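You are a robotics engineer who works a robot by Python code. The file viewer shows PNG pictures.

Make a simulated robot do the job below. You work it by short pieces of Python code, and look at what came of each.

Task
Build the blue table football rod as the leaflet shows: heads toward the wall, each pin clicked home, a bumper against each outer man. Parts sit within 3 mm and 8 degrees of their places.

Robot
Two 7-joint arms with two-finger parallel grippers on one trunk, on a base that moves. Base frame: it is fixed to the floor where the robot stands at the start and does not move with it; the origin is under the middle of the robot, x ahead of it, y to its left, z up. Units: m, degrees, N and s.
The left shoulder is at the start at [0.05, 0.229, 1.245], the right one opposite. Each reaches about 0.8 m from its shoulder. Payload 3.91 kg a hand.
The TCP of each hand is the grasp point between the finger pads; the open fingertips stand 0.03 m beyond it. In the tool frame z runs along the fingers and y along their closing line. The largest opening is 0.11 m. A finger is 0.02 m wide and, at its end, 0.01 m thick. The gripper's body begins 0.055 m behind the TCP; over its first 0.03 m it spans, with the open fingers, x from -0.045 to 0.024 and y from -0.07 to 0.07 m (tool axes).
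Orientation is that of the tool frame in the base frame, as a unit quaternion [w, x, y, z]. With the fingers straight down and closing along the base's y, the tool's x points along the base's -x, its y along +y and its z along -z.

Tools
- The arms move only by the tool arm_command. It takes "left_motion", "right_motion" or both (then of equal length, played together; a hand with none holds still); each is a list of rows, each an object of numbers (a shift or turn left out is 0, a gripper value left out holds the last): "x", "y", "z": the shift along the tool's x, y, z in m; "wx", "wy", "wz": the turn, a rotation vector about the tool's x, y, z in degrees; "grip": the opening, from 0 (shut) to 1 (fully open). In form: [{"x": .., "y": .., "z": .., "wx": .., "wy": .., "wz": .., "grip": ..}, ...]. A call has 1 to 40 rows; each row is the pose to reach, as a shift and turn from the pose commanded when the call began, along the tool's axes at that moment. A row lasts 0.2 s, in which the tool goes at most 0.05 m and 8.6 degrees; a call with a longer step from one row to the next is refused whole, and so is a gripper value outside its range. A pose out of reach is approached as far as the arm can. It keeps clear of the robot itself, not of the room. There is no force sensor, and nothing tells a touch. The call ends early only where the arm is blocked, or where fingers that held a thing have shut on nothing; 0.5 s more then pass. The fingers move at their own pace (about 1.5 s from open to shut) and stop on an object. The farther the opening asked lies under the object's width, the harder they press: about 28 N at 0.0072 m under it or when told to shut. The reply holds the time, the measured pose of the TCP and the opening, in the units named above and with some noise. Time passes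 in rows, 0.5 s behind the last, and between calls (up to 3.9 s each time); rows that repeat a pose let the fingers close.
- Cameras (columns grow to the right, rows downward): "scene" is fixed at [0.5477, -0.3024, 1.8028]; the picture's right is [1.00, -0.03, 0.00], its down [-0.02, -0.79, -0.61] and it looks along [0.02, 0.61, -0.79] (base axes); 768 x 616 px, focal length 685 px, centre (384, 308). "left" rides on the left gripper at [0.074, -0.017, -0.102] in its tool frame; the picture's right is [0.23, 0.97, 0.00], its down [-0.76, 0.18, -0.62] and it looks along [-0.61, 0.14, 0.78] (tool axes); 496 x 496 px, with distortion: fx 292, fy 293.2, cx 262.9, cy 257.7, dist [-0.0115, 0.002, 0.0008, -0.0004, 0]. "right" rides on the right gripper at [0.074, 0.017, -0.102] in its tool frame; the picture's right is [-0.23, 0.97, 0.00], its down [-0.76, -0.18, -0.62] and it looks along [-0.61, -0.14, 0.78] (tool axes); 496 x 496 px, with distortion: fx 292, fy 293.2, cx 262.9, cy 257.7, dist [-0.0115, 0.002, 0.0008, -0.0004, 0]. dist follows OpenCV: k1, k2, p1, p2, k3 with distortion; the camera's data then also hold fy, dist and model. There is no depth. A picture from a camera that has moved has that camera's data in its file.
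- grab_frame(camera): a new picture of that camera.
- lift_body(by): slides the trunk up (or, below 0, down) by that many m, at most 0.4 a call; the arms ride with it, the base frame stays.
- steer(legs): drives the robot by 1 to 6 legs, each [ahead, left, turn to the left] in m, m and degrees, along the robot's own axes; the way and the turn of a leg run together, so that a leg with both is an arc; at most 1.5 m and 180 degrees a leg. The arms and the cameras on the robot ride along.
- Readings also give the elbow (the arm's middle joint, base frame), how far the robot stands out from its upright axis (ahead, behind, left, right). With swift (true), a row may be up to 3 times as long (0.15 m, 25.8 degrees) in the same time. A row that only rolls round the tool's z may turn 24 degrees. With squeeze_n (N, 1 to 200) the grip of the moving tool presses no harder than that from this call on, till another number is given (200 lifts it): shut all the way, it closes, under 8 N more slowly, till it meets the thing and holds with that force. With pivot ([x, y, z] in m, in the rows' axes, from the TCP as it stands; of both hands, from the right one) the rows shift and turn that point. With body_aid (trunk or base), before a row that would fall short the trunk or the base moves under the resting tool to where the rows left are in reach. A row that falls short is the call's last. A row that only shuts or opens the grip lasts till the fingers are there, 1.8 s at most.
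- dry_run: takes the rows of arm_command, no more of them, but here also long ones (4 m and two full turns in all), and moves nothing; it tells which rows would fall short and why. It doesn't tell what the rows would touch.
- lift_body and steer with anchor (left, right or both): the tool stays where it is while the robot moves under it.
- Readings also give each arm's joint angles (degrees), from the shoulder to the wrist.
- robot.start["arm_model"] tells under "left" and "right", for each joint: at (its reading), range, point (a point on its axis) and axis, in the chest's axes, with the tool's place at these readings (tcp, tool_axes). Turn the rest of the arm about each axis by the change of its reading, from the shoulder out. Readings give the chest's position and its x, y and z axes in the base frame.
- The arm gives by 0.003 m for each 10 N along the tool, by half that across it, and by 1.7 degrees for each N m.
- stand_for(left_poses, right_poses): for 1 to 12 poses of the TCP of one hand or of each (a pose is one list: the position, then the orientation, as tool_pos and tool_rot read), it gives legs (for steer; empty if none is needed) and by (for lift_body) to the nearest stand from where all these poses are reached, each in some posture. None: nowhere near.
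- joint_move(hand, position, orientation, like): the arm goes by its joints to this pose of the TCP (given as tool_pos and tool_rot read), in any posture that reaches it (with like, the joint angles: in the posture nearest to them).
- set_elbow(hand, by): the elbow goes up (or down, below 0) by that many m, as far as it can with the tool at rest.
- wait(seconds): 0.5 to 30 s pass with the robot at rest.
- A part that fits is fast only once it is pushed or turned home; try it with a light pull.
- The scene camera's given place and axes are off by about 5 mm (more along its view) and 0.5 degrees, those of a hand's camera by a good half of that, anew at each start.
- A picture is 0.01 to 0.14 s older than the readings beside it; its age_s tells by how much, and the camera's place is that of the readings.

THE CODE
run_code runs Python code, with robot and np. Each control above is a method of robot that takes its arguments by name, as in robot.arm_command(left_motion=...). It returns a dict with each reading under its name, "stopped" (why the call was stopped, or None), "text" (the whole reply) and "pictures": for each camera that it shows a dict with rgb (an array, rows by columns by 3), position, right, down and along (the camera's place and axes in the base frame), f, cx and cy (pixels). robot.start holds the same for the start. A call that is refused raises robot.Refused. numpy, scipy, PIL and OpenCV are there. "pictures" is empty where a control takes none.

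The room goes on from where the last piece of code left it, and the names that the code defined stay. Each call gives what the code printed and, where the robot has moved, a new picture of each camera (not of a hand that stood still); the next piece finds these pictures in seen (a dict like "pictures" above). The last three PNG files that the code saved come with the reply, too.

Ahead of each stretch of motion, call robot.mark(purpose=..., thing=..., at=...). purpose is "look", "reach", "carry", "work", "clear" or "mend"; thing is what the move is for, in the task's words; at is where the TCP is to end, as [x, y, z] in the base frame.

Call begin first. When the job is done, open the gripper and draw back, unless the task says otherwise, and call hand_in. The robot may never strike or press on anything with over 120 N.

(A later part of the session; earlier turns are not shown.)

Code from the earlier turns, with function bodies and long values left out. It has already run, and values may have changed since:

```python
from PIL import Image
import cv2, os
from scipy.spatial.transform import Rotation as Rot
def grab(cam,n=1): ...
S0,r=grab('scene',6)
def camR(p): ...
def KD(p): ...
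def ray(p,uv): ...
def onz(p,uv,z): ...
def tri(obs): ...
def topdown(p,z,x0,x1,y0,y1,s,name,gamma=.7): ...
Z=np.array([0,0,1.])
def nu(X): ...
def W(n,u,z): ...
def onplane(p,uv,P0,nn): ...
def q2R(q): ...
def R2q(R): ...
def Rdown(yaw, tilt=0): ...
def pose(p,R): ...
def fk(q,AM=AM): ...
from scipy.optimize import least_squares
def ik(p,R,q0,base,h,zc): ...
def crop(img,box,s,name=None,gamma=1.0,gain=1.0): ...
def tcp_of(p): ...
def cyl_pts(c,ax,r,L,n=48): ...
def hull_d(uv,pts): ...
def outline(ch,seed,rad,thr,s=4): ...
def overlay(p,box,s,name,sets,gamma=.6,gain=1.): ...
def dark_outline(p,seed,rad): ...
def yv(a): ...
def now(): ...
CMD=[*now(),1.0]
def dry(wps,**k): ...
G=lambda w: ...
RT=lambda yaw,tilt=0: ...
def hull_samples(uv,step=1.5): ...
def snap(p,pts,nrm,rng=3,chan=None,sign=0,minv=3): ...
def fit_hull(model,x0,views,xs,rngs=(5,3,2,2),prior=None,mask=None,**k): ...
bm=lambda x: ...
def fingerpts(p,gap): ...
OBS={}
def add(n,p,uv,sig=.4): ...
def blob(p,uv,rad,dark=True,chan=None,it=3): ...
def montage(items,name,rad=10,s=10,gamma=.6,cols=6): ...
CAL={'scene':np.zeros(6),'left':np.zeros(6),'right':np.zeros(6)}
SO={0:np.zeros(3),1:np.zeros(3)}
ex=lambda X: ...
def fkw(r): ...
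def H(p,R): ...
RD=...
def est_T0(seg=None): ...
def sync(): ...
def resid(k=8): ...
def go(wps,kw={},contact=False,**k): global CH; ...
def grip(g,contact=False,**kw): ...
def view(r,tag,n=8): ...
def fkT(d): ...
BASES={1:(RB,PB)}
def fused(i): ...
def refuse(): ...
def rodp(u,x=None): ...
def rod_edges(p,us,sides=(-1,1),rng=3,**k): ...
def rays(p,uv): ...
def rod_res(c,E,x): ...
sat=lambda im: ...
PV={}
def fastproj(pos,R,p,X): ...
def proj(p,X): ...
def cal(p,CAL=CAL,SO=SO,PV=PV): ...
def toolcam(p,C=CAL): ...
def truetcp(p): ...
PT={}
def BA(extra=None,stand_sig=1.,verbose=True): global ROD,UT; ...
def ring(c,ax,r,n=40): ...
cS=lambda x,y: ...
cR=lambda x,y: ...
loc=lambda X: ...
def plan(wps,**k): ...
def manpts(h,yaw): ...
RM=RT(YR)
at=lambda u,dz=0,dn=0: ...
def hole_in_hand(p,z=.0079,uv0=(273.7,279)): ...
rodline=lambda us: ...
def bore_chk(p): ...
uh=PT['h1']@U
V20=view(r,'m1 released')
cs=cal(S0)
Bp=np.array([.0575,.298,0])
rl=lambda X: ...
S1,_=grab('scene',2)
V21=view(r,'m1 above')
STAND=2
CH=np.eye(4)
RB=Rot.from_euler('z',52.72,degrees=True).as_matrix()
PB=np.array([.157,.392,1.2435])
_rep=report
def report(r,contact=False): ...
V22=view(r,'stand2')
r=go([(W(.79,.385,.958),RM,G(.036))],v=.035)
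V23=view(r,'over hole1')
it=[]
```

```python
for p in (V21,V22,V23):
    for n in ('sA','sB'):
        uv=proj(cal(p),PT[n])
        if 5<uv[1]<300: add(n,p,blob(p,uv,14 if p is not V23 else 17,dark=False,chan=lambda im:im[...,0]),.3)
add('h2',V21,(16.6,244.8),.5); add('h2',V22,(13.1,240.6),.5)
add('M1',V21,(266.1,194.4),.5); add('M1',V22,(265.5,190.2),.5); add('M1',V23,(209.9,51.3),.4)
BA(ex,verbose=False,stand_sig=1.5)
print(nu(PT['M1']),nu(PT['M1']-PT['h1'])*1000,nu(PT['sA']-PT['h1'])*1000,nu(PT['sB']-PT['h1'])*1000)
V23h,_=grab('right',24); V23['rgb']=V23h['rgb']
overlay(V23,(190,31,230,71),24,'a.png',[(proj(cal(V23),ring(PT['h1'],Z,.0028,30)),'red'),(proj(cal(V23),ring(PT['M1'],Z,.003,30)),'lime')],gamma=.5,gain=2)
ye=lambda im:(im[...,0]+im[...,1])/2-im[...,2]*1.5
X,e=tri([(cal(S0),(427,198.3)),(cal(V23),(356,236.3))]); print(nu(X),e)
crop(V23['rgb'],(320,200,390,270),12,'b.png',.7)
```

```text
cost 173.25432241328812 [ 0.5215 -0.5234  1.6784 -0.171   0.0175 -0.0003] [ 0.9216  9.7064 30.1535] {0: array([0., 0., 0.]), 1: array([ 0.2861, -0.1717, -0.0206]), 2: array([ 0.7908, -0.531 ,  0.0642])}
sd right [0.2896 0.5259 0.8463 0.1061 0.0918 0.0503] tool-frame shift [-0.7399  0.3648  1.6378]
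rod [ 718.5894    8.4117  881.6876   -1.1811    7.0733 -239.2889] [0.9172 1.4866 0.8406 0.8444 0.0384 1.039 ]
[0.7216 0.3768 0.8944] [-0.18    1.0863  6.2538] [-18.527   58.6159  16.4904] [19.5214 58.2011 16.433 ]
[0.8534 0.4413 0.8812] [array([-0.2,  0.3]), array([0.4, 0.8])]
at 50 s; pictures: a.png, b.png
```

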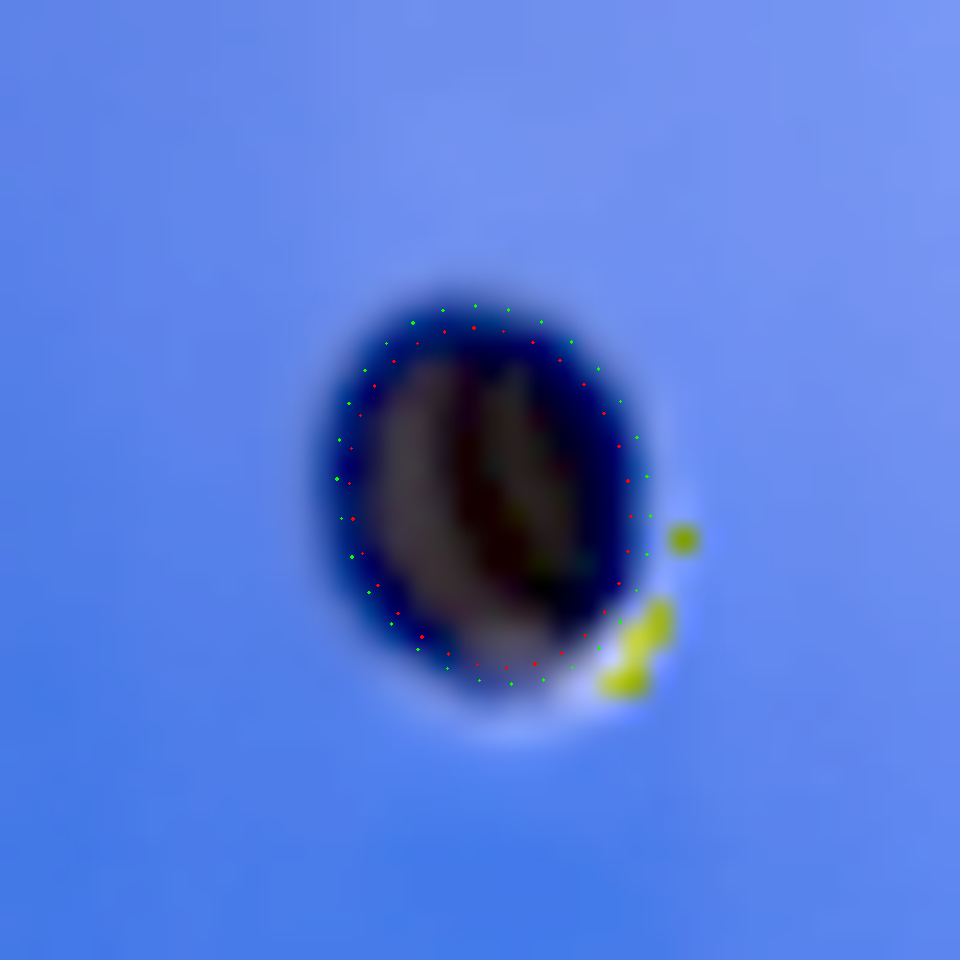

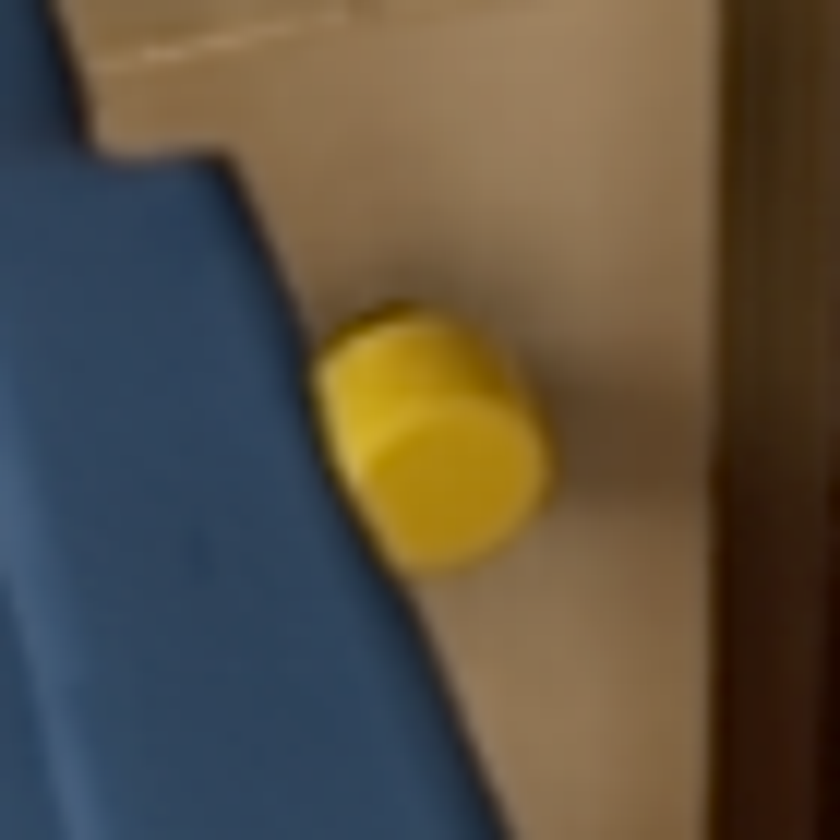

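```python
def crop(img,box,s,name=None,gamma=1.0,gain=1.0):
    a=(255*np.clip(gain*(img/255.),0,1)**gamma).astype(np.uint8)
    im=Image.fromarray(a).crop(box); im=im.resize((int(im.width*s),int(im.height*s)),Image.BICUBIC)
    if name: im.save(name)
    return im
def sync():
    T=est_T0()@CH; s=SO[STAND]; Rz=cv2.Rodrigues(np.radians([0,0,s[2]]))[0]; c=np.array([.6,.3,0])
    CMD[0],CMD[1]=Rz@(T[:3,3]-c)+c+np.r_[s[:2],0]/1000,Rz@T[:3,:3]
sync()
r=go([(W(.845,.435,.945),),(W(.8534,.4413,.93),RM,G(.03),.02)],v=.035); V24=view(r,'over pinA'); refuse()
pm=lambda x:cyl_pts(x[:3],Z,x[3],x[4])
xp,E1,res=fit_hull(pm,np.r_[X,.006,.012],[cal(V24)],[.001]*5,prior=lambda y:[(y[2]-X[2])*1e4],chan=ye,sign=-1); print(nu(xp[:3]),xp[3:],res)
overlay(V24,(210,140,320,250),9,'a.png',[(E1[0],'red'),(proj(cal(V24),pm(xp)),'blue')],gamma=.6)
```

```text
t 52.0 stopped None gap 0.0293 q [79.1, 34.4, -95.2, 73.1, 84.7, -76.4, 73.7] elbow [0.751  0.168  1.1893] chest [0.1562, 0.394, 1.2427] [-0.464, 0.039]
[0.8531 0.4422 0.9296] cam [-0.3  1.  -0.8] tool [ 0.   0.1 -0.7] fk [ 0.8 -0.7  0.1] rot [0.09 0.12 0.04] [0.09 0.04 0.03]
[0.8522 0.4397 0.8812] [0.006  0.0099] 0.10375058967915152
at 52 s; pictures: scene, right, a.png
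```

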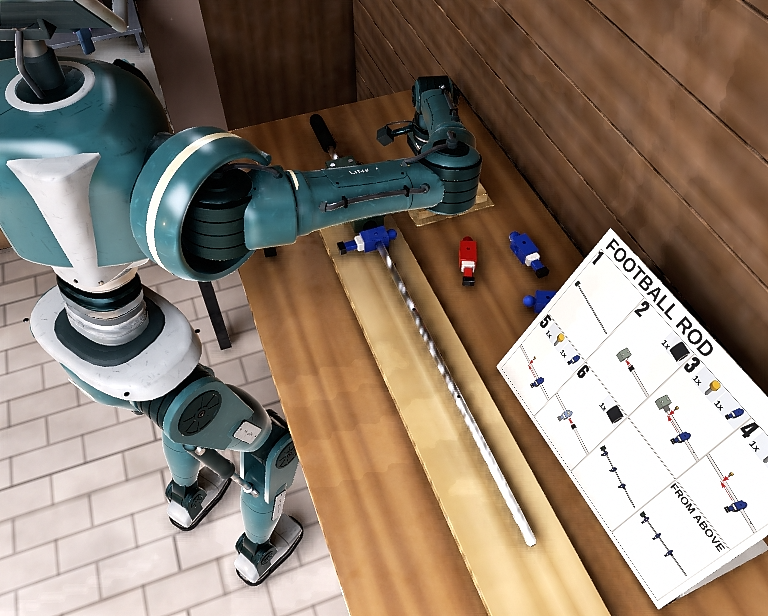

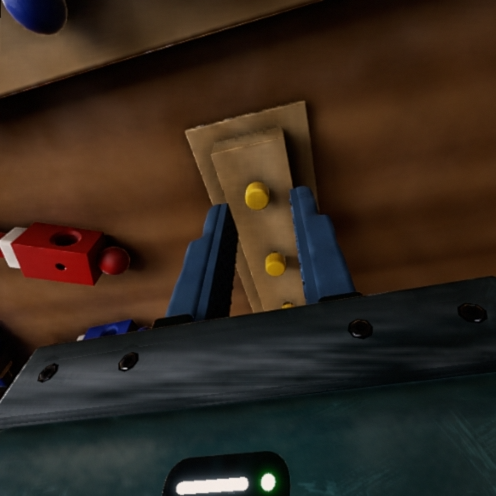

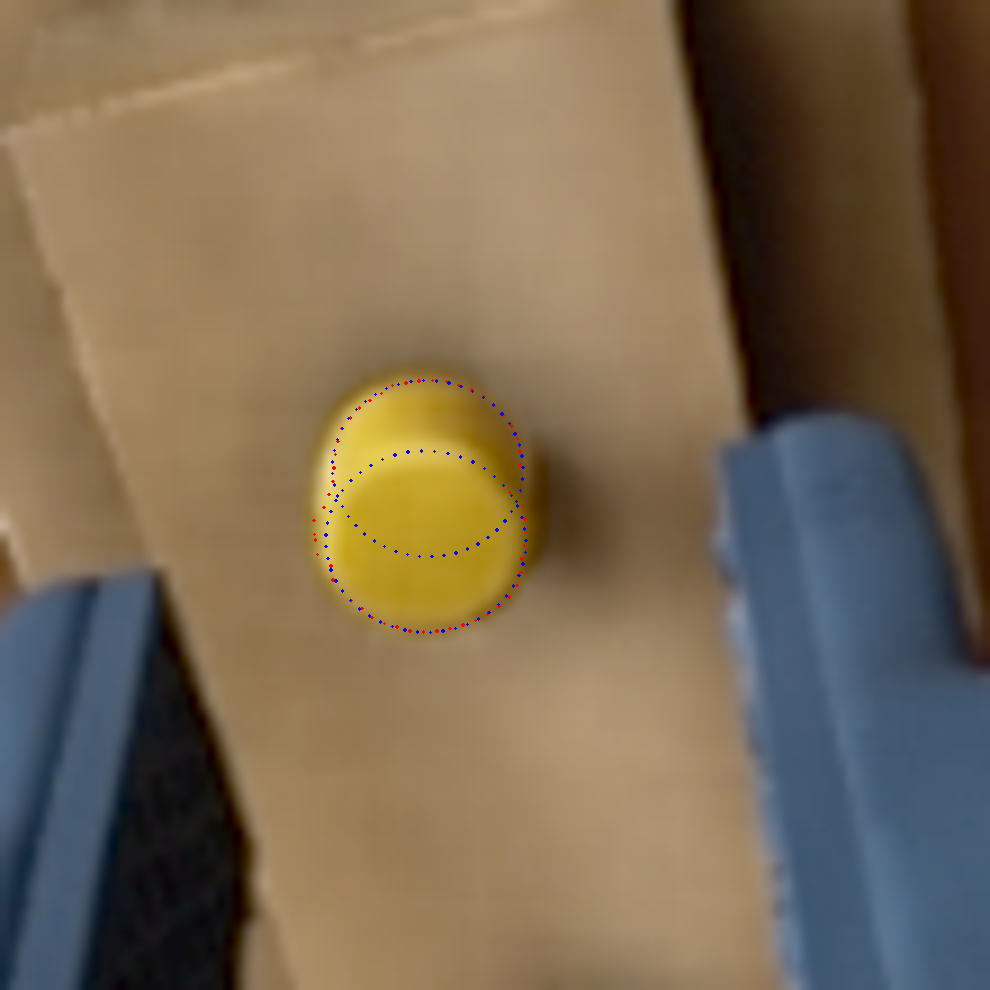

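```python
crop(V24['rgb'],(170,90,330,320),5,'a.png',.6,1.3); crop(V23['rgb'],(290,150,410,270),8,'b.png',.6,1.3)
S2=dict(S0); 
crop(S0['rgb'],(400,170,500,230),12,'c.png',.7)
X,e=tri([(cal(V23),(357,239.5)),(cal(V24),(257.05,199.3))]); print(nu(X),e)
X,e=tri([(cal(V23),(357,239.5)),(cal(V24),(257.05,199.3)),(cal(S0),(427,197))]); print(nu(X),e)
```

```text
[0.8512 0.4402 0.8871] [array([-0.2,  0.3]), array([ 0.2, -0.5])]
[0.8523 0.4402 0.886 ] [array([-0.4,  0.7]), array([0.8, 0.5]), array([-0.4,  0.2])]
at 52 s; pictures: a.png, b.png, c.png
```

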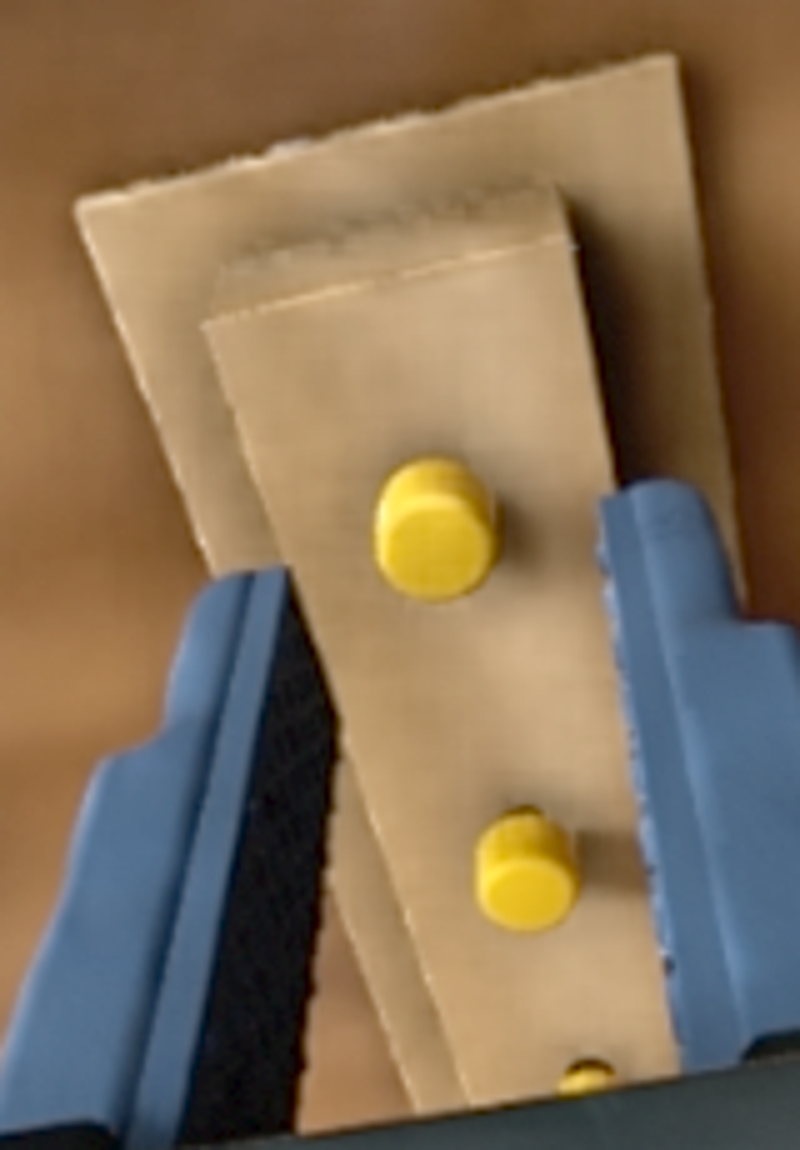

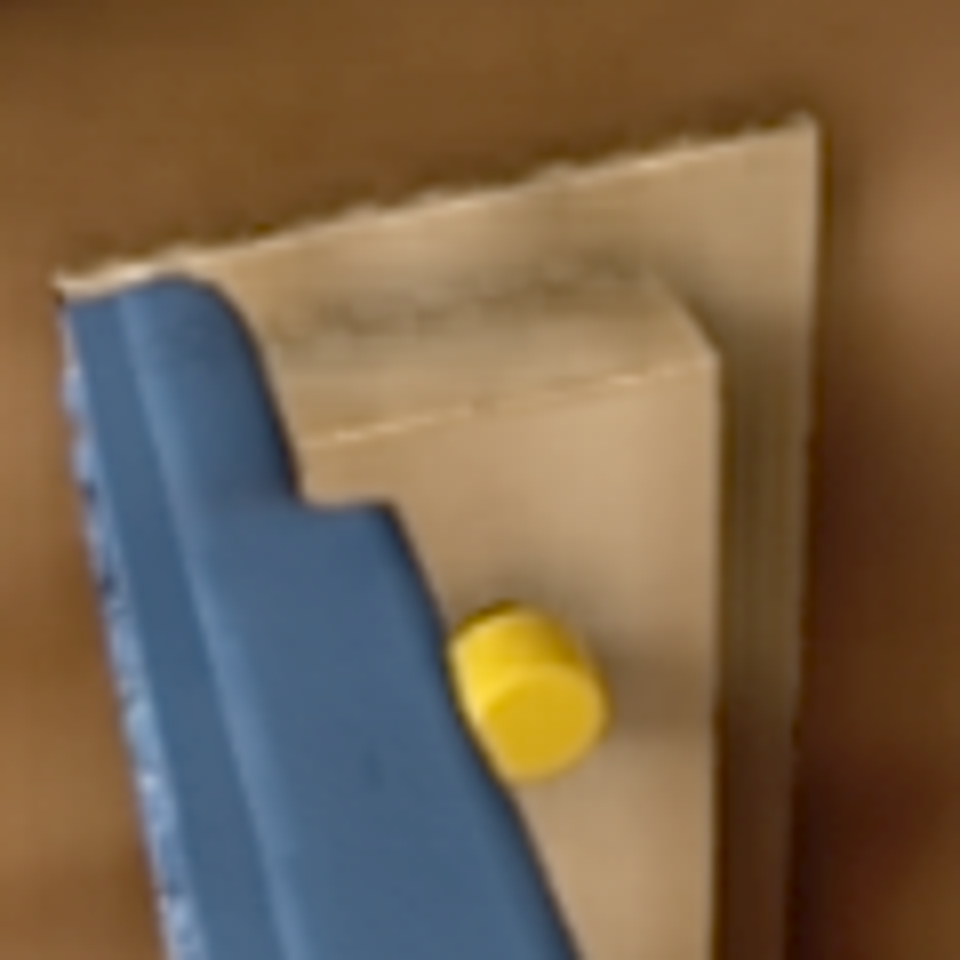

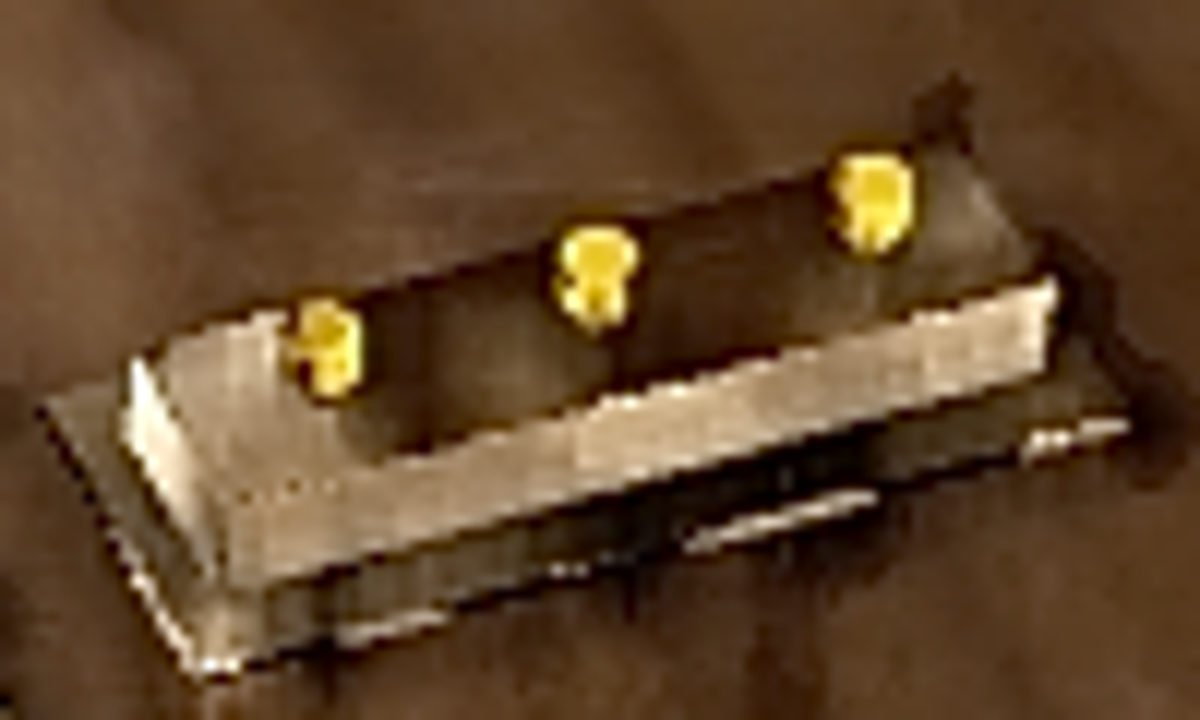

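```python
c24=lambda x,y:(x/5+169.5,y/5+89.5); c23=lambda x,y:(x/8+289.5,y/8+149.5); cs_=lambda x,y:(x/12+399.5,y/12+169.5)
add('HT',V24,c24(575,236),.5);add('HT',V23,c23(718,362),.5);add('HT',S0,cs_(137,352),.6)
add('HT2',V24,c24(204,326),.5);add('HT2',S0,cs_(222,500),.6)
add('HB',V24,c24(677,57),.5);add('HB',V23,c23(818,127),.5);add('HB',S0,cs_(42,403),.6)
add('pA',V23,(357,239.5),.5);add('pA',V24,c24(436,546),.4);add('pA',S0,cs_(325,327),.6)
add('pB',V24,c24(528,891),.4);add('pB',S0,cs_(596,254),.5)
BA(ex,verbose=False,stand_sig=1.5)
for n in ('HT','HT2','HB','pA','pB','M1','h1'): print(n,nu(PT[n]))
print(nu(onz(cal(S0),cs_(874,180),PT['pB'][2])))
for n in ('pA','pB'):
    xp,E1,res=fit_hull(pm,np.r_[PT[n]-Z*.006,.0065,.012],[cal(V24)],[.001]*5,rngs=(2,2),prior=lambda y:[(y[2]+y[4]/2-PT[n][2])*1e4]); print(nu(xp[:3]),xp[3:],res)
```

```text
cost 174.51812267464322 [ 0.4998 -0.5154  1.6388 -0.1694  0.0244 -0.0002] [ 0.9336  9.7095 30.1569] {0: array([0., 0., 0.]), 1: array([ 0.2621, -0.1712, -0.0196]), 2: array([ 0.8221, -0.486 ,  0.0608])}
sd right [0.2825 0.5239 0.8334 0.1041 0.089  0.0498] tool-frame shift [-0.717   0.3478  1.6018]
rod [ 718.5631    8.3901  881.6833   -1.1993    7.0752 -239.2612] [0.9094 1.4746 0.8404 0.8456 0.038  1.0333]
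HT [0.8276 0.4606 0.8717]
HT2 [0.8264 0.4206 0.875 ]
HB [0.8175 0.4752 0.8518]
pA [0.8507 0.4401 0.8878]
pB [0.9005 0.4395 0.8878]
M1 [0.7216 0.3768 0.8943]
h1 [0.7217 0.3757 0.8881]
[0.951  0.4391 0.8878]
[0.8508 0.4397 0.8828] [0.0061 0.0099] 0.1562917141319673
[0.9009 0.439  0.8804] [0.0059 0.0149] 0.17366896381776087
at 52 s; pictures: none, as the robot has not moved
```

```python
sync()
gp=PT['pA']+W(0,-.0003,.0212)
r=go([(gp,RM,G(.026))],v=.012); V25=view(r,'at pinA'); refuse()
xp,E1,res=fit_hull(pm,np.r_[PT['pA']-Z*.006,.006,.012],[cal(V25)],[.001]*5,rngs=(4,2,2),prior=lambda y:[(y[2]+y[4]/2-PT['pA'][2])*1e4]); print(nu(xp[:3]),xp[3:],res)
t,R=truetcp(V25); print(nu(t),'top in tool',R.T@(xp[:3]+Z*xp[4]/2-t))
overlay(V25,(210,160,320,270),9,'a.png',[(E1[0],'red'),(proj(cal(V25),pm(xp)),'blue')],gamma=.6,gain=1.3)
```

```text
t 53.0 stopped None gap 0.0264 q [76.9, 34.2, -95.6, 72.5, 83.4, -74.4, 73.7] elbow [0.7486 0.1706 1.1793] chest [0.1562, 0.3939, 1.2427] [-0.464, 0.039]
[0.8505 0.4399 0.9086] cam [ 0.3 -1.4 -0.7] tool [-0.  -1.  -1.7] fk [ 0.8 -1.9 -0.3] rot [0.05 0.08 0.12] [0.11 0.06 0.04]
[0.8507 0.439  0.8835] [0.0061 0.0084] 0.1109956846541138
[0.8508 0.4384 0.9076] top in tool [0.0001 0.0005 0.0199]
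at 53 s; pictures: scene, right, a.png
```

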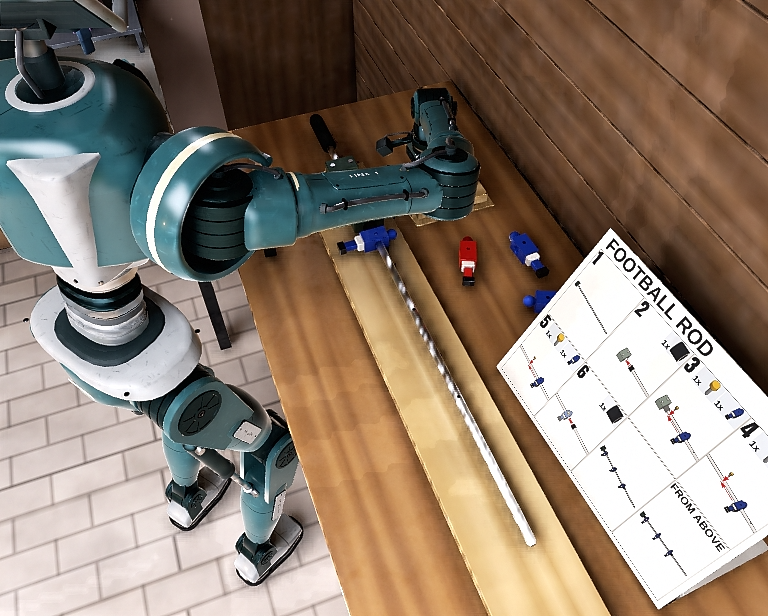

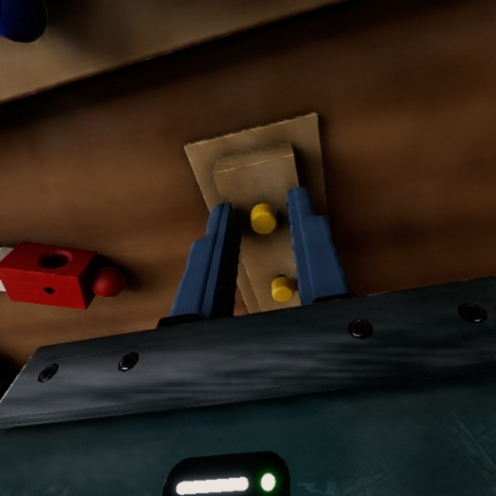

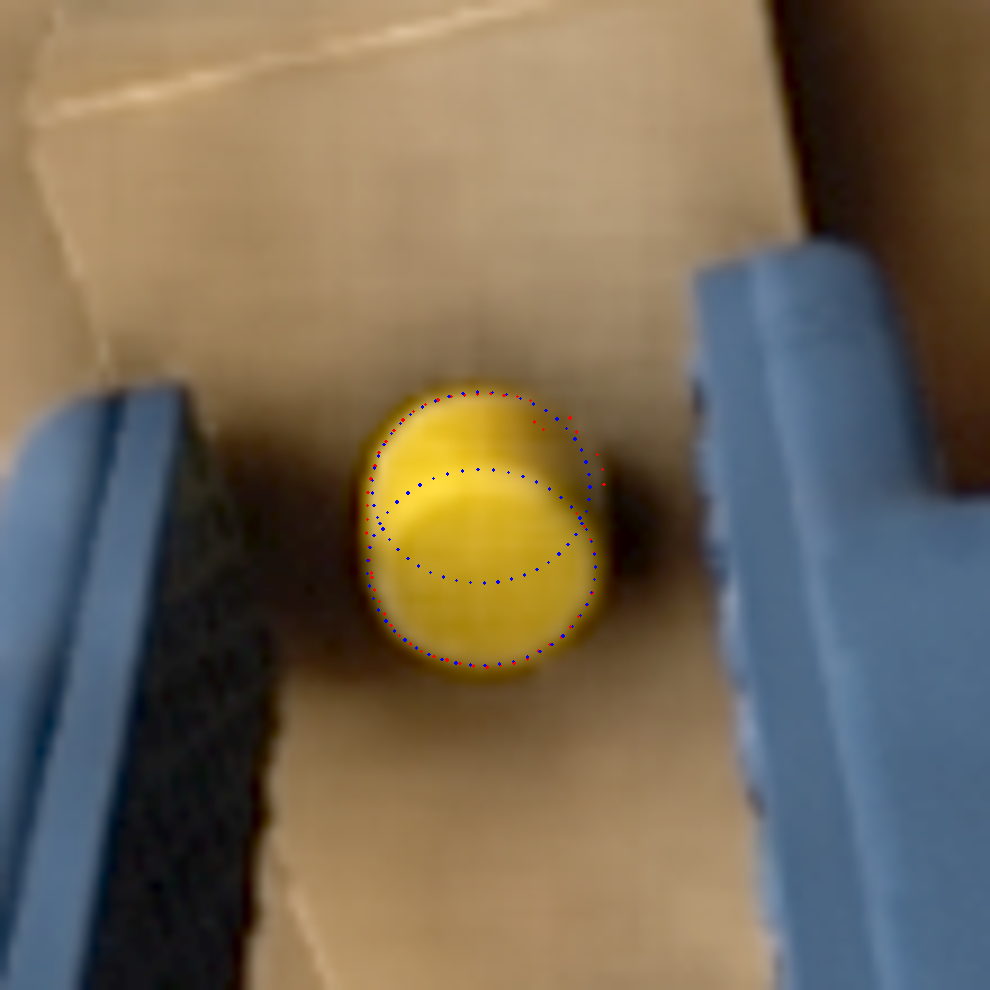

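```python
sync()
r=go([(CMD[0]+W(0,.0002,.002),None,G(.018))],minrows=2); V26=view(r,'at pinA2')
r=grip(0.0); V27=view(r,'pinA held'); refuse()
def head_fit(p,ztop,x0=(0,0)):
    tc=toolcam(p); xp,E1,res=fit_hull(pm,np.r_[x0,ztop+.0042,.0061,.0084],[tc],[.001]*5,rngs=(4,2,2),prior=lambda y:[(y[2]-y[4]/2-ztop)*1e4,(y[3]-.0061)*5e3]); return xp,E1[0],res
for p in (V26,V27):
    t,R=truetcp(p); zt=(R.T@(PT['pA']-t)); xp,E1,res=head_fit(p,zt[2]); print(zt,xp,res)
overlay(V27,(210,160,320,270),9,'a.png',[(E1,'red'),(proj(toolcam(V27),pm(xp)),'blue')],gamma=.6,gain=1.3)
```

```text
t 54.0 stopped None gap 0.0185 q [77.1, 34.1, -95.4, 72.8, 83.4, -74.7, 73.9] elbow [0.7493 0.1682 1.1813] chest [0.1562, 0.3939, 1.2427] [-0.464, 0.039]
[0.8502 0.4402 0.9107] cam [-1.7  0.5  0.2] tool [-0.7 -0.3  0.8] fk [-0.2  0.   0.5] rot [0.07 0.13 0.03] [0.09 0.04 0.03]
t 54.8 stopped None gap 0.0114 q [77.1, 34.1, -95.4, 72.8, 83.4, -74.8, 73.9] elbow [0.7493 0.1682 1.1813] chest [0.1562, 0.3939, 1.2427] [-0.464, 0.039]
[0.85   0.4402 0.9108] cam [-1.5  0.4  0.2] tool [-0.5 -0.3  0.8] fk [-0.1 -0.3  0.4] rot [0.05 0.12 0.03] [0.08 0.03 0.02]
[-0.0014 -0.      0.0234] [-0.0007 -0.001   0.0276  0.0062  0.0085] 0.2908737175719409
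[-0.0015  0.0001  0.0234] [-0.002  -0.0009  0.0303  0.0049  0.0138] 0.32376800319480026
at 55 s; pictures: scene, right, a.png
```

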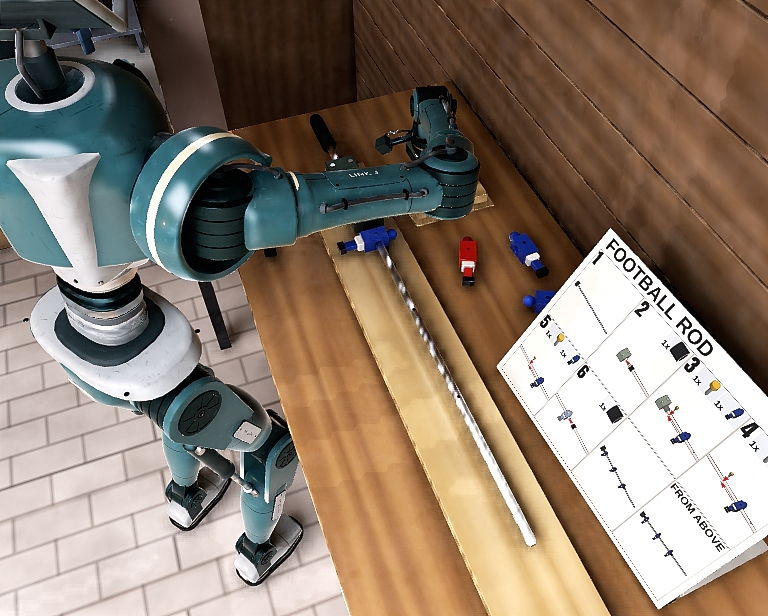

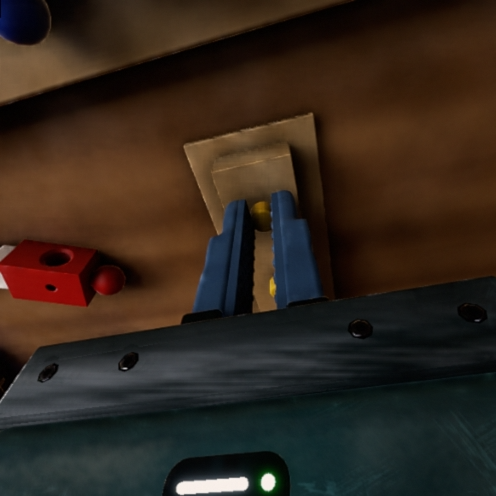

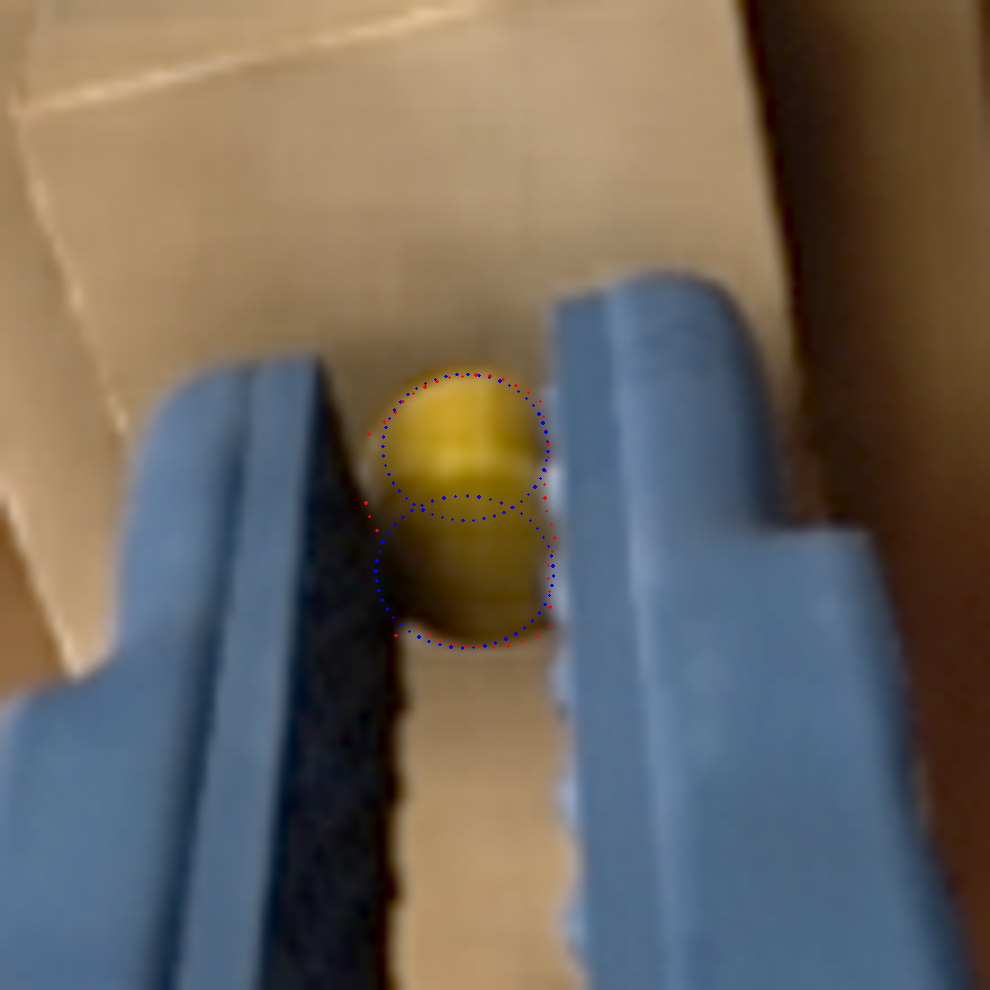

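```python
sync()
robot.mark(purpose='carry',thing='pin',at=list(PT['M1']+Z*.066))
r=go([(CMD[0]+Z*.03,None,None,.015),(CMD[0]+W(-.025,-.012,.06),),(PT['M1']+Z*.070,RM)],v=.035); V28=view(r,'pinA hover',16); refuse()
t,R=truetcp(V28); print('hole in tool',R.T@(PT['M1']-t))
axis=np.array([[-.0005,0,z] for z in np.arange(.03,.0701,.005)])
overlay(V28,(210,140,320,250),9,'a.png',[(proj(toolcam(V28),axis),'red'),(proj(cal(V28),ring(PT['M1'],Z,.003,16)),'lime')],gamma=.55,gain=1.3)
S3,_=grab('scene',6); S3['cam']='scene';S3['stand']=0; crop(S3['rgb'],(330,170,420,260),10,'b.png',.7)
```

```text
t 56.8 stopped None gap 0.0113 q [81.3, 51.0, -96.9, 114.4, 79.2, -79.8, 98.7] elbow [0.7448 0.0824 1.2112] chest [0.157, 0.3923, 1.2454] [-0.464, 0.039]
[0.7213 0.3772 0.9643] cam [-0.4 -0.7  0.6] tool [ 0.2 -2.2 -0.4] fk [ 0.9 -2.8 -1.3] rot [0.12 0.06 0.06] [ 0.2  -0.04  0.04]
hole in tool [0.     0.0016 0.0698]
at 57 s; pictures: scene, right, a.png, b.png
```

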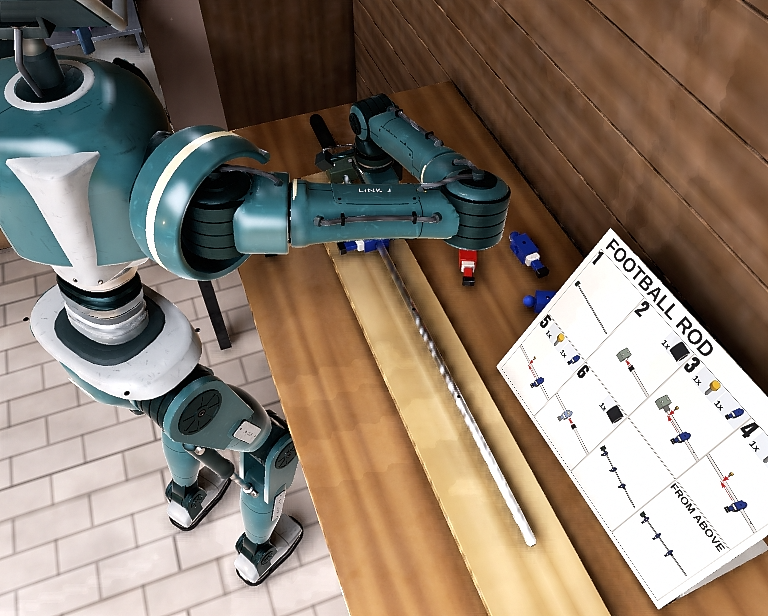

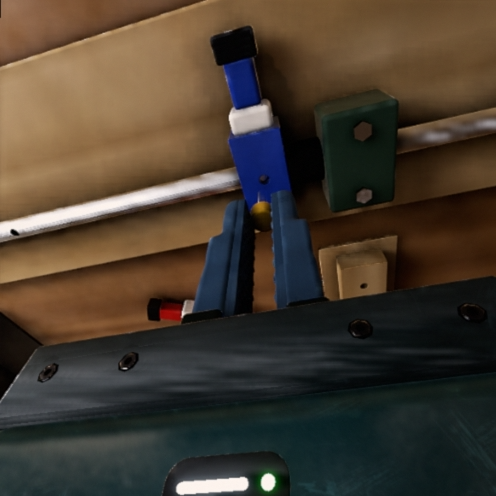

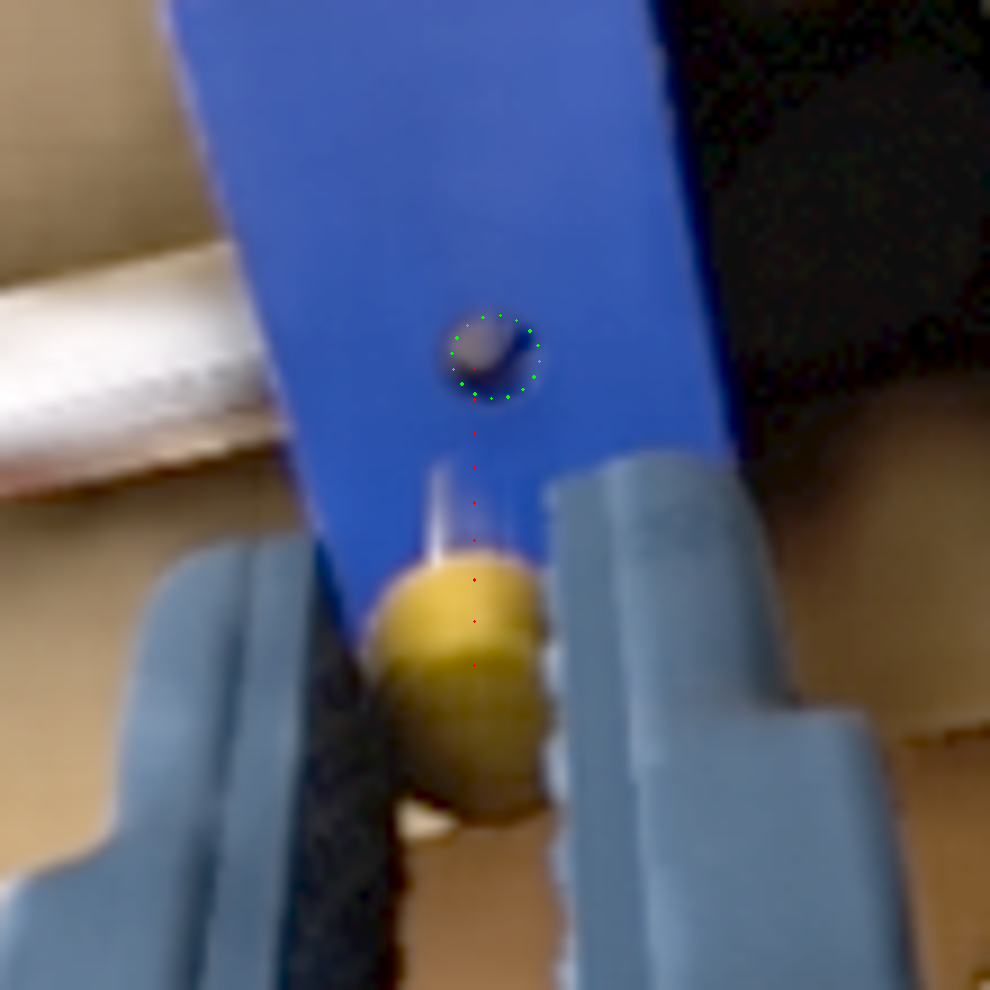

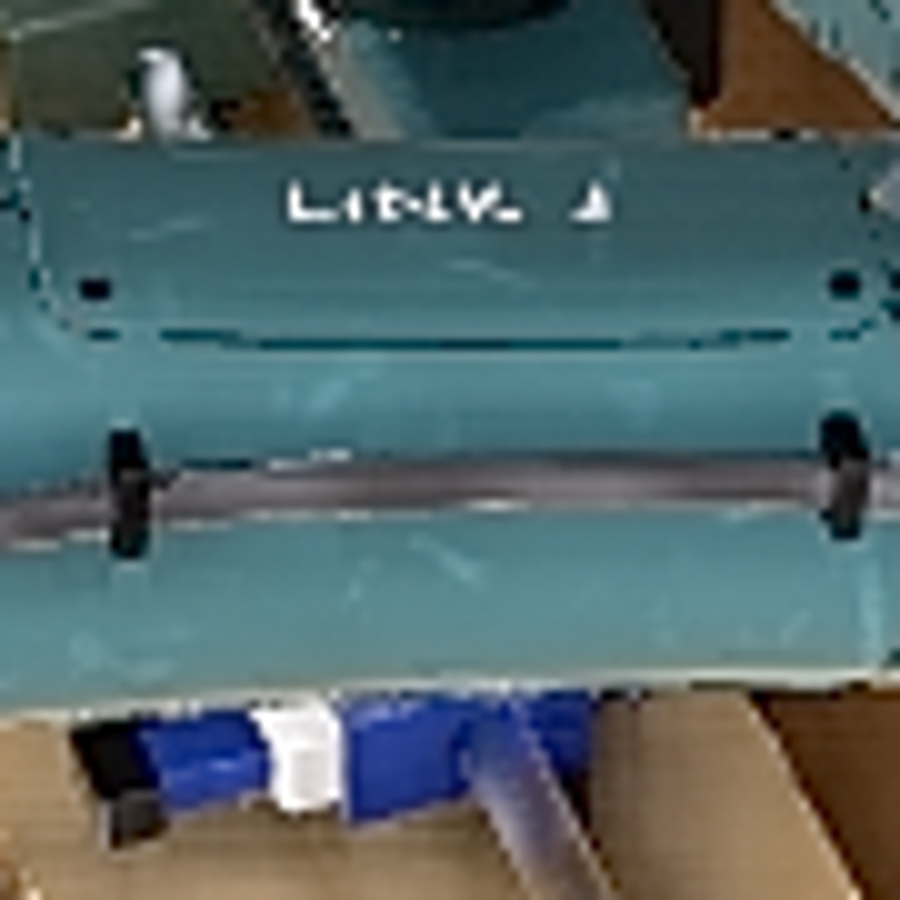

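```python
for n in ('sA','sB'): add(n,V28,blob(V28,proj(cal(V28),PT[n]),14,dark=False,chan=lambda im:im[...,0]),.3)
add('M1',V28,(264.2,178.7),.5)
c9=lambda x,y:(x/9+209.5,y/9+159.5)
add('pA',V25,c9(482,568),.3); xp,_,_=head_fit(V26,.0228); add('pA',V26,proj(toolcam(V26),np.r_[xp[:2],.0228]),.3)
def track(p0,uv,p1,guess,rad=9):
    g0=cv2.cvtColor(p0['rgb'],cv2.COLOR_RGB2GRAY);g1=cv2.cvtColor(p1['rgb'],cv2.COLOR_RGB2GRAY)
    a=cv2.getRectSubPix(g0.astype(np.float32),(2*rad+1,)*2,tuple(map(float,uv))); b=cv2.getRectSubPix(g1.astype(np.float32),(2*rad+13,)*2,tuple(map(float,guess)))
    m=cv2.matchTemplate(b,a,cv2.TM_CCOEFF_NORMED); m=cv2.resize(m,None,fx=11,fy=11,interpolation=cv2.INTER_CUBIC); k=np.unravel_index(m.argmax(),m.shape)
    return np.array(guess)+(np.array(k[::-1])+.5)/11-.5-6,m.max()
for p in (V25,V26):
    for n in ('HT','HT2','HB','pB'):
        uv0=[o[1] for o in OBS[n] if o[0] is V24][0]; uv,sc=track(V24,uv0,p,proj(cal(p),PT[n])); print(n,uv,sc)
        if sc>.9: add(n,p,uv,.5)
add('pHole',V28,blob(V28,(363.5,285.5),6),.4)
BA(ex,verbose=False,stand_sig=1.5)
t,R=truetcp(V26); PIN=R.T@(PT['pA']-t); print('pin top in tool',PIN,nu(PT['pA']),nu(PT['HT']),nu(PT['HT2']),nu(onz(cal(V28),OBS['pHole'][0][1],.873)))
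t,R=truetcp(V28); print('hole in tool',R.T@(PT['M1']-t),'tilt',nu(R[:,2]),nu(PT['M1']),nu(PT['h1']))
crop(V28['rgb'],(240,165,285,210),22,'a.png',.8,2.)
```

```text
HT [294.1287 152.3524] 0.98763806
HT2 [212.1927 172.3401] 0.8604539
HB [317.122  112.5921] 0.98896337
pB [282.4768 293.445 ] 0.9829006
HT [291.0058 151.9011] 0.9909729
HT2 [210.6224 171.7924] 0.7917466
HB [313.1455 112.9711] 0.9901031
pB [279.1802 289.4249] 0.86792576

cost 197.28855264224643 [ 0.6028 -0.4382  1.8258 -0.1332 -0.0128 -0.0149] [ 0.8826  9.6945 30.142 ] {0: array([0., 0., 0.]), 1: array([ 0.1957, -0.3126, -0.0169]), 2: array([ 0.6982, -0.3587,  0.0522])}
sd right [0.2762 0.5211 0.8272 0.1024 0.0868 0.05  ] tool-frame shift [-0.9128  0.4081  1.6998]
rod [ 718.4449    8.2826  881.6906   -1.2377    7.0684 -239.3954] [0.9013 1.4697 0.8402 0.8534 0.038  1.0319]
pin top in tool [ 0.0002 -0.0007  0.0221] [0.8498 0.4395 0.8891] [0.8266 0.46   0.8724] [0.8258 0.4202 0.8754] [0.8504 0.4389 0.873 ]
hole in tool [-0.0002  0.0012  0.0701] tilt [-0.0004  0.003  -1.    ] [0.7215 0.3767 0.8938] [0.7216 0.3755 0.8881]
at 57 s; pictures: a.png
```

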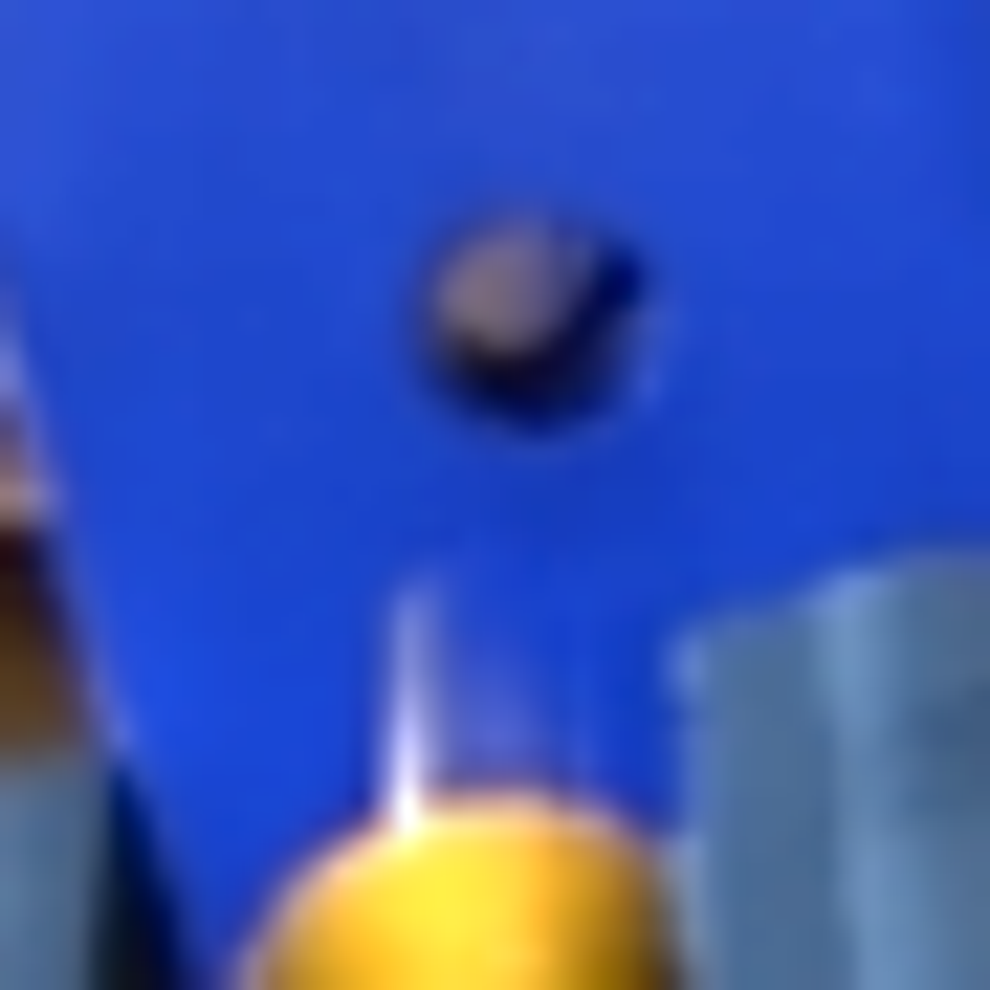

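```python
sync()
robot.mark(purpose='work',thing='pin',at=list(PT['M1']+Z*.032))
r=go([(CMD[0]+W(.0002,.0005,-.0105),)],v=.006); V29=view(r,'pinA low',16); refuse()
def locate(p,names,rad=15):
    ob=[]
    for n in names:
        uv=proj(cal(p),PT[n])
        if 12<uv[0]<484 and 12<uv[1]<285: ob.append((PT[n],blob(p,uv,rad,dark=False,chan=lambda im:im[...,0])))
    f=lambda v:np.concatenate([(proj(cal(p,CAL,SO,{p['tag']:v}),X)-uv)/.25 for X,uv in ob]+[v/[.5,.5,.5,.04,.04,.04]])
    s=least_squares(f,np.zeros(6)); PV[p['tag']]=s.x; print('located',nu(s.x[:3]),np.round(s.fun[:2*len(ob)]*.25,1)); return truetcp(p)
t,R=locate(V29,('sA','sB')); print('hole in tool',R.T@(PT['M1']-t))
overlay(V29,(235,170,290,225),18,'a.png',[(proj(toolcam(V29),axis),'red'),(proj(cal(V29),ring(PT['M1'],Z,.003,16)),'lime')],gamma=.8,gain=2)
```

```text
t 57.7 stopped None gap 0.0113 q [80.1, 50.4, -97.3, 113.4, 78.2, -78.7, 98.5] elbow [0.7435 0.0826 1.2055] chest [0.157, 0.3923, 1.2454] [-0.464, 0.039]
[0.7216 0.3777 0.954 ] cam [ 0.5 -0.7  1. ] tool [1.8 0.2 0.5] fk [ 0.8 -1.3 -1.2] rot [0.1  0.11 0.01] [0.09 0.08 0.04]
located [-0.4674 -0.0165 -1.2357] [ 0.1  0.4 -0.1 -0.7]
hole in tool [ 0.0005 -0.0005  0.0592]
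at 58 s; pictures: scene, right, a.png
```

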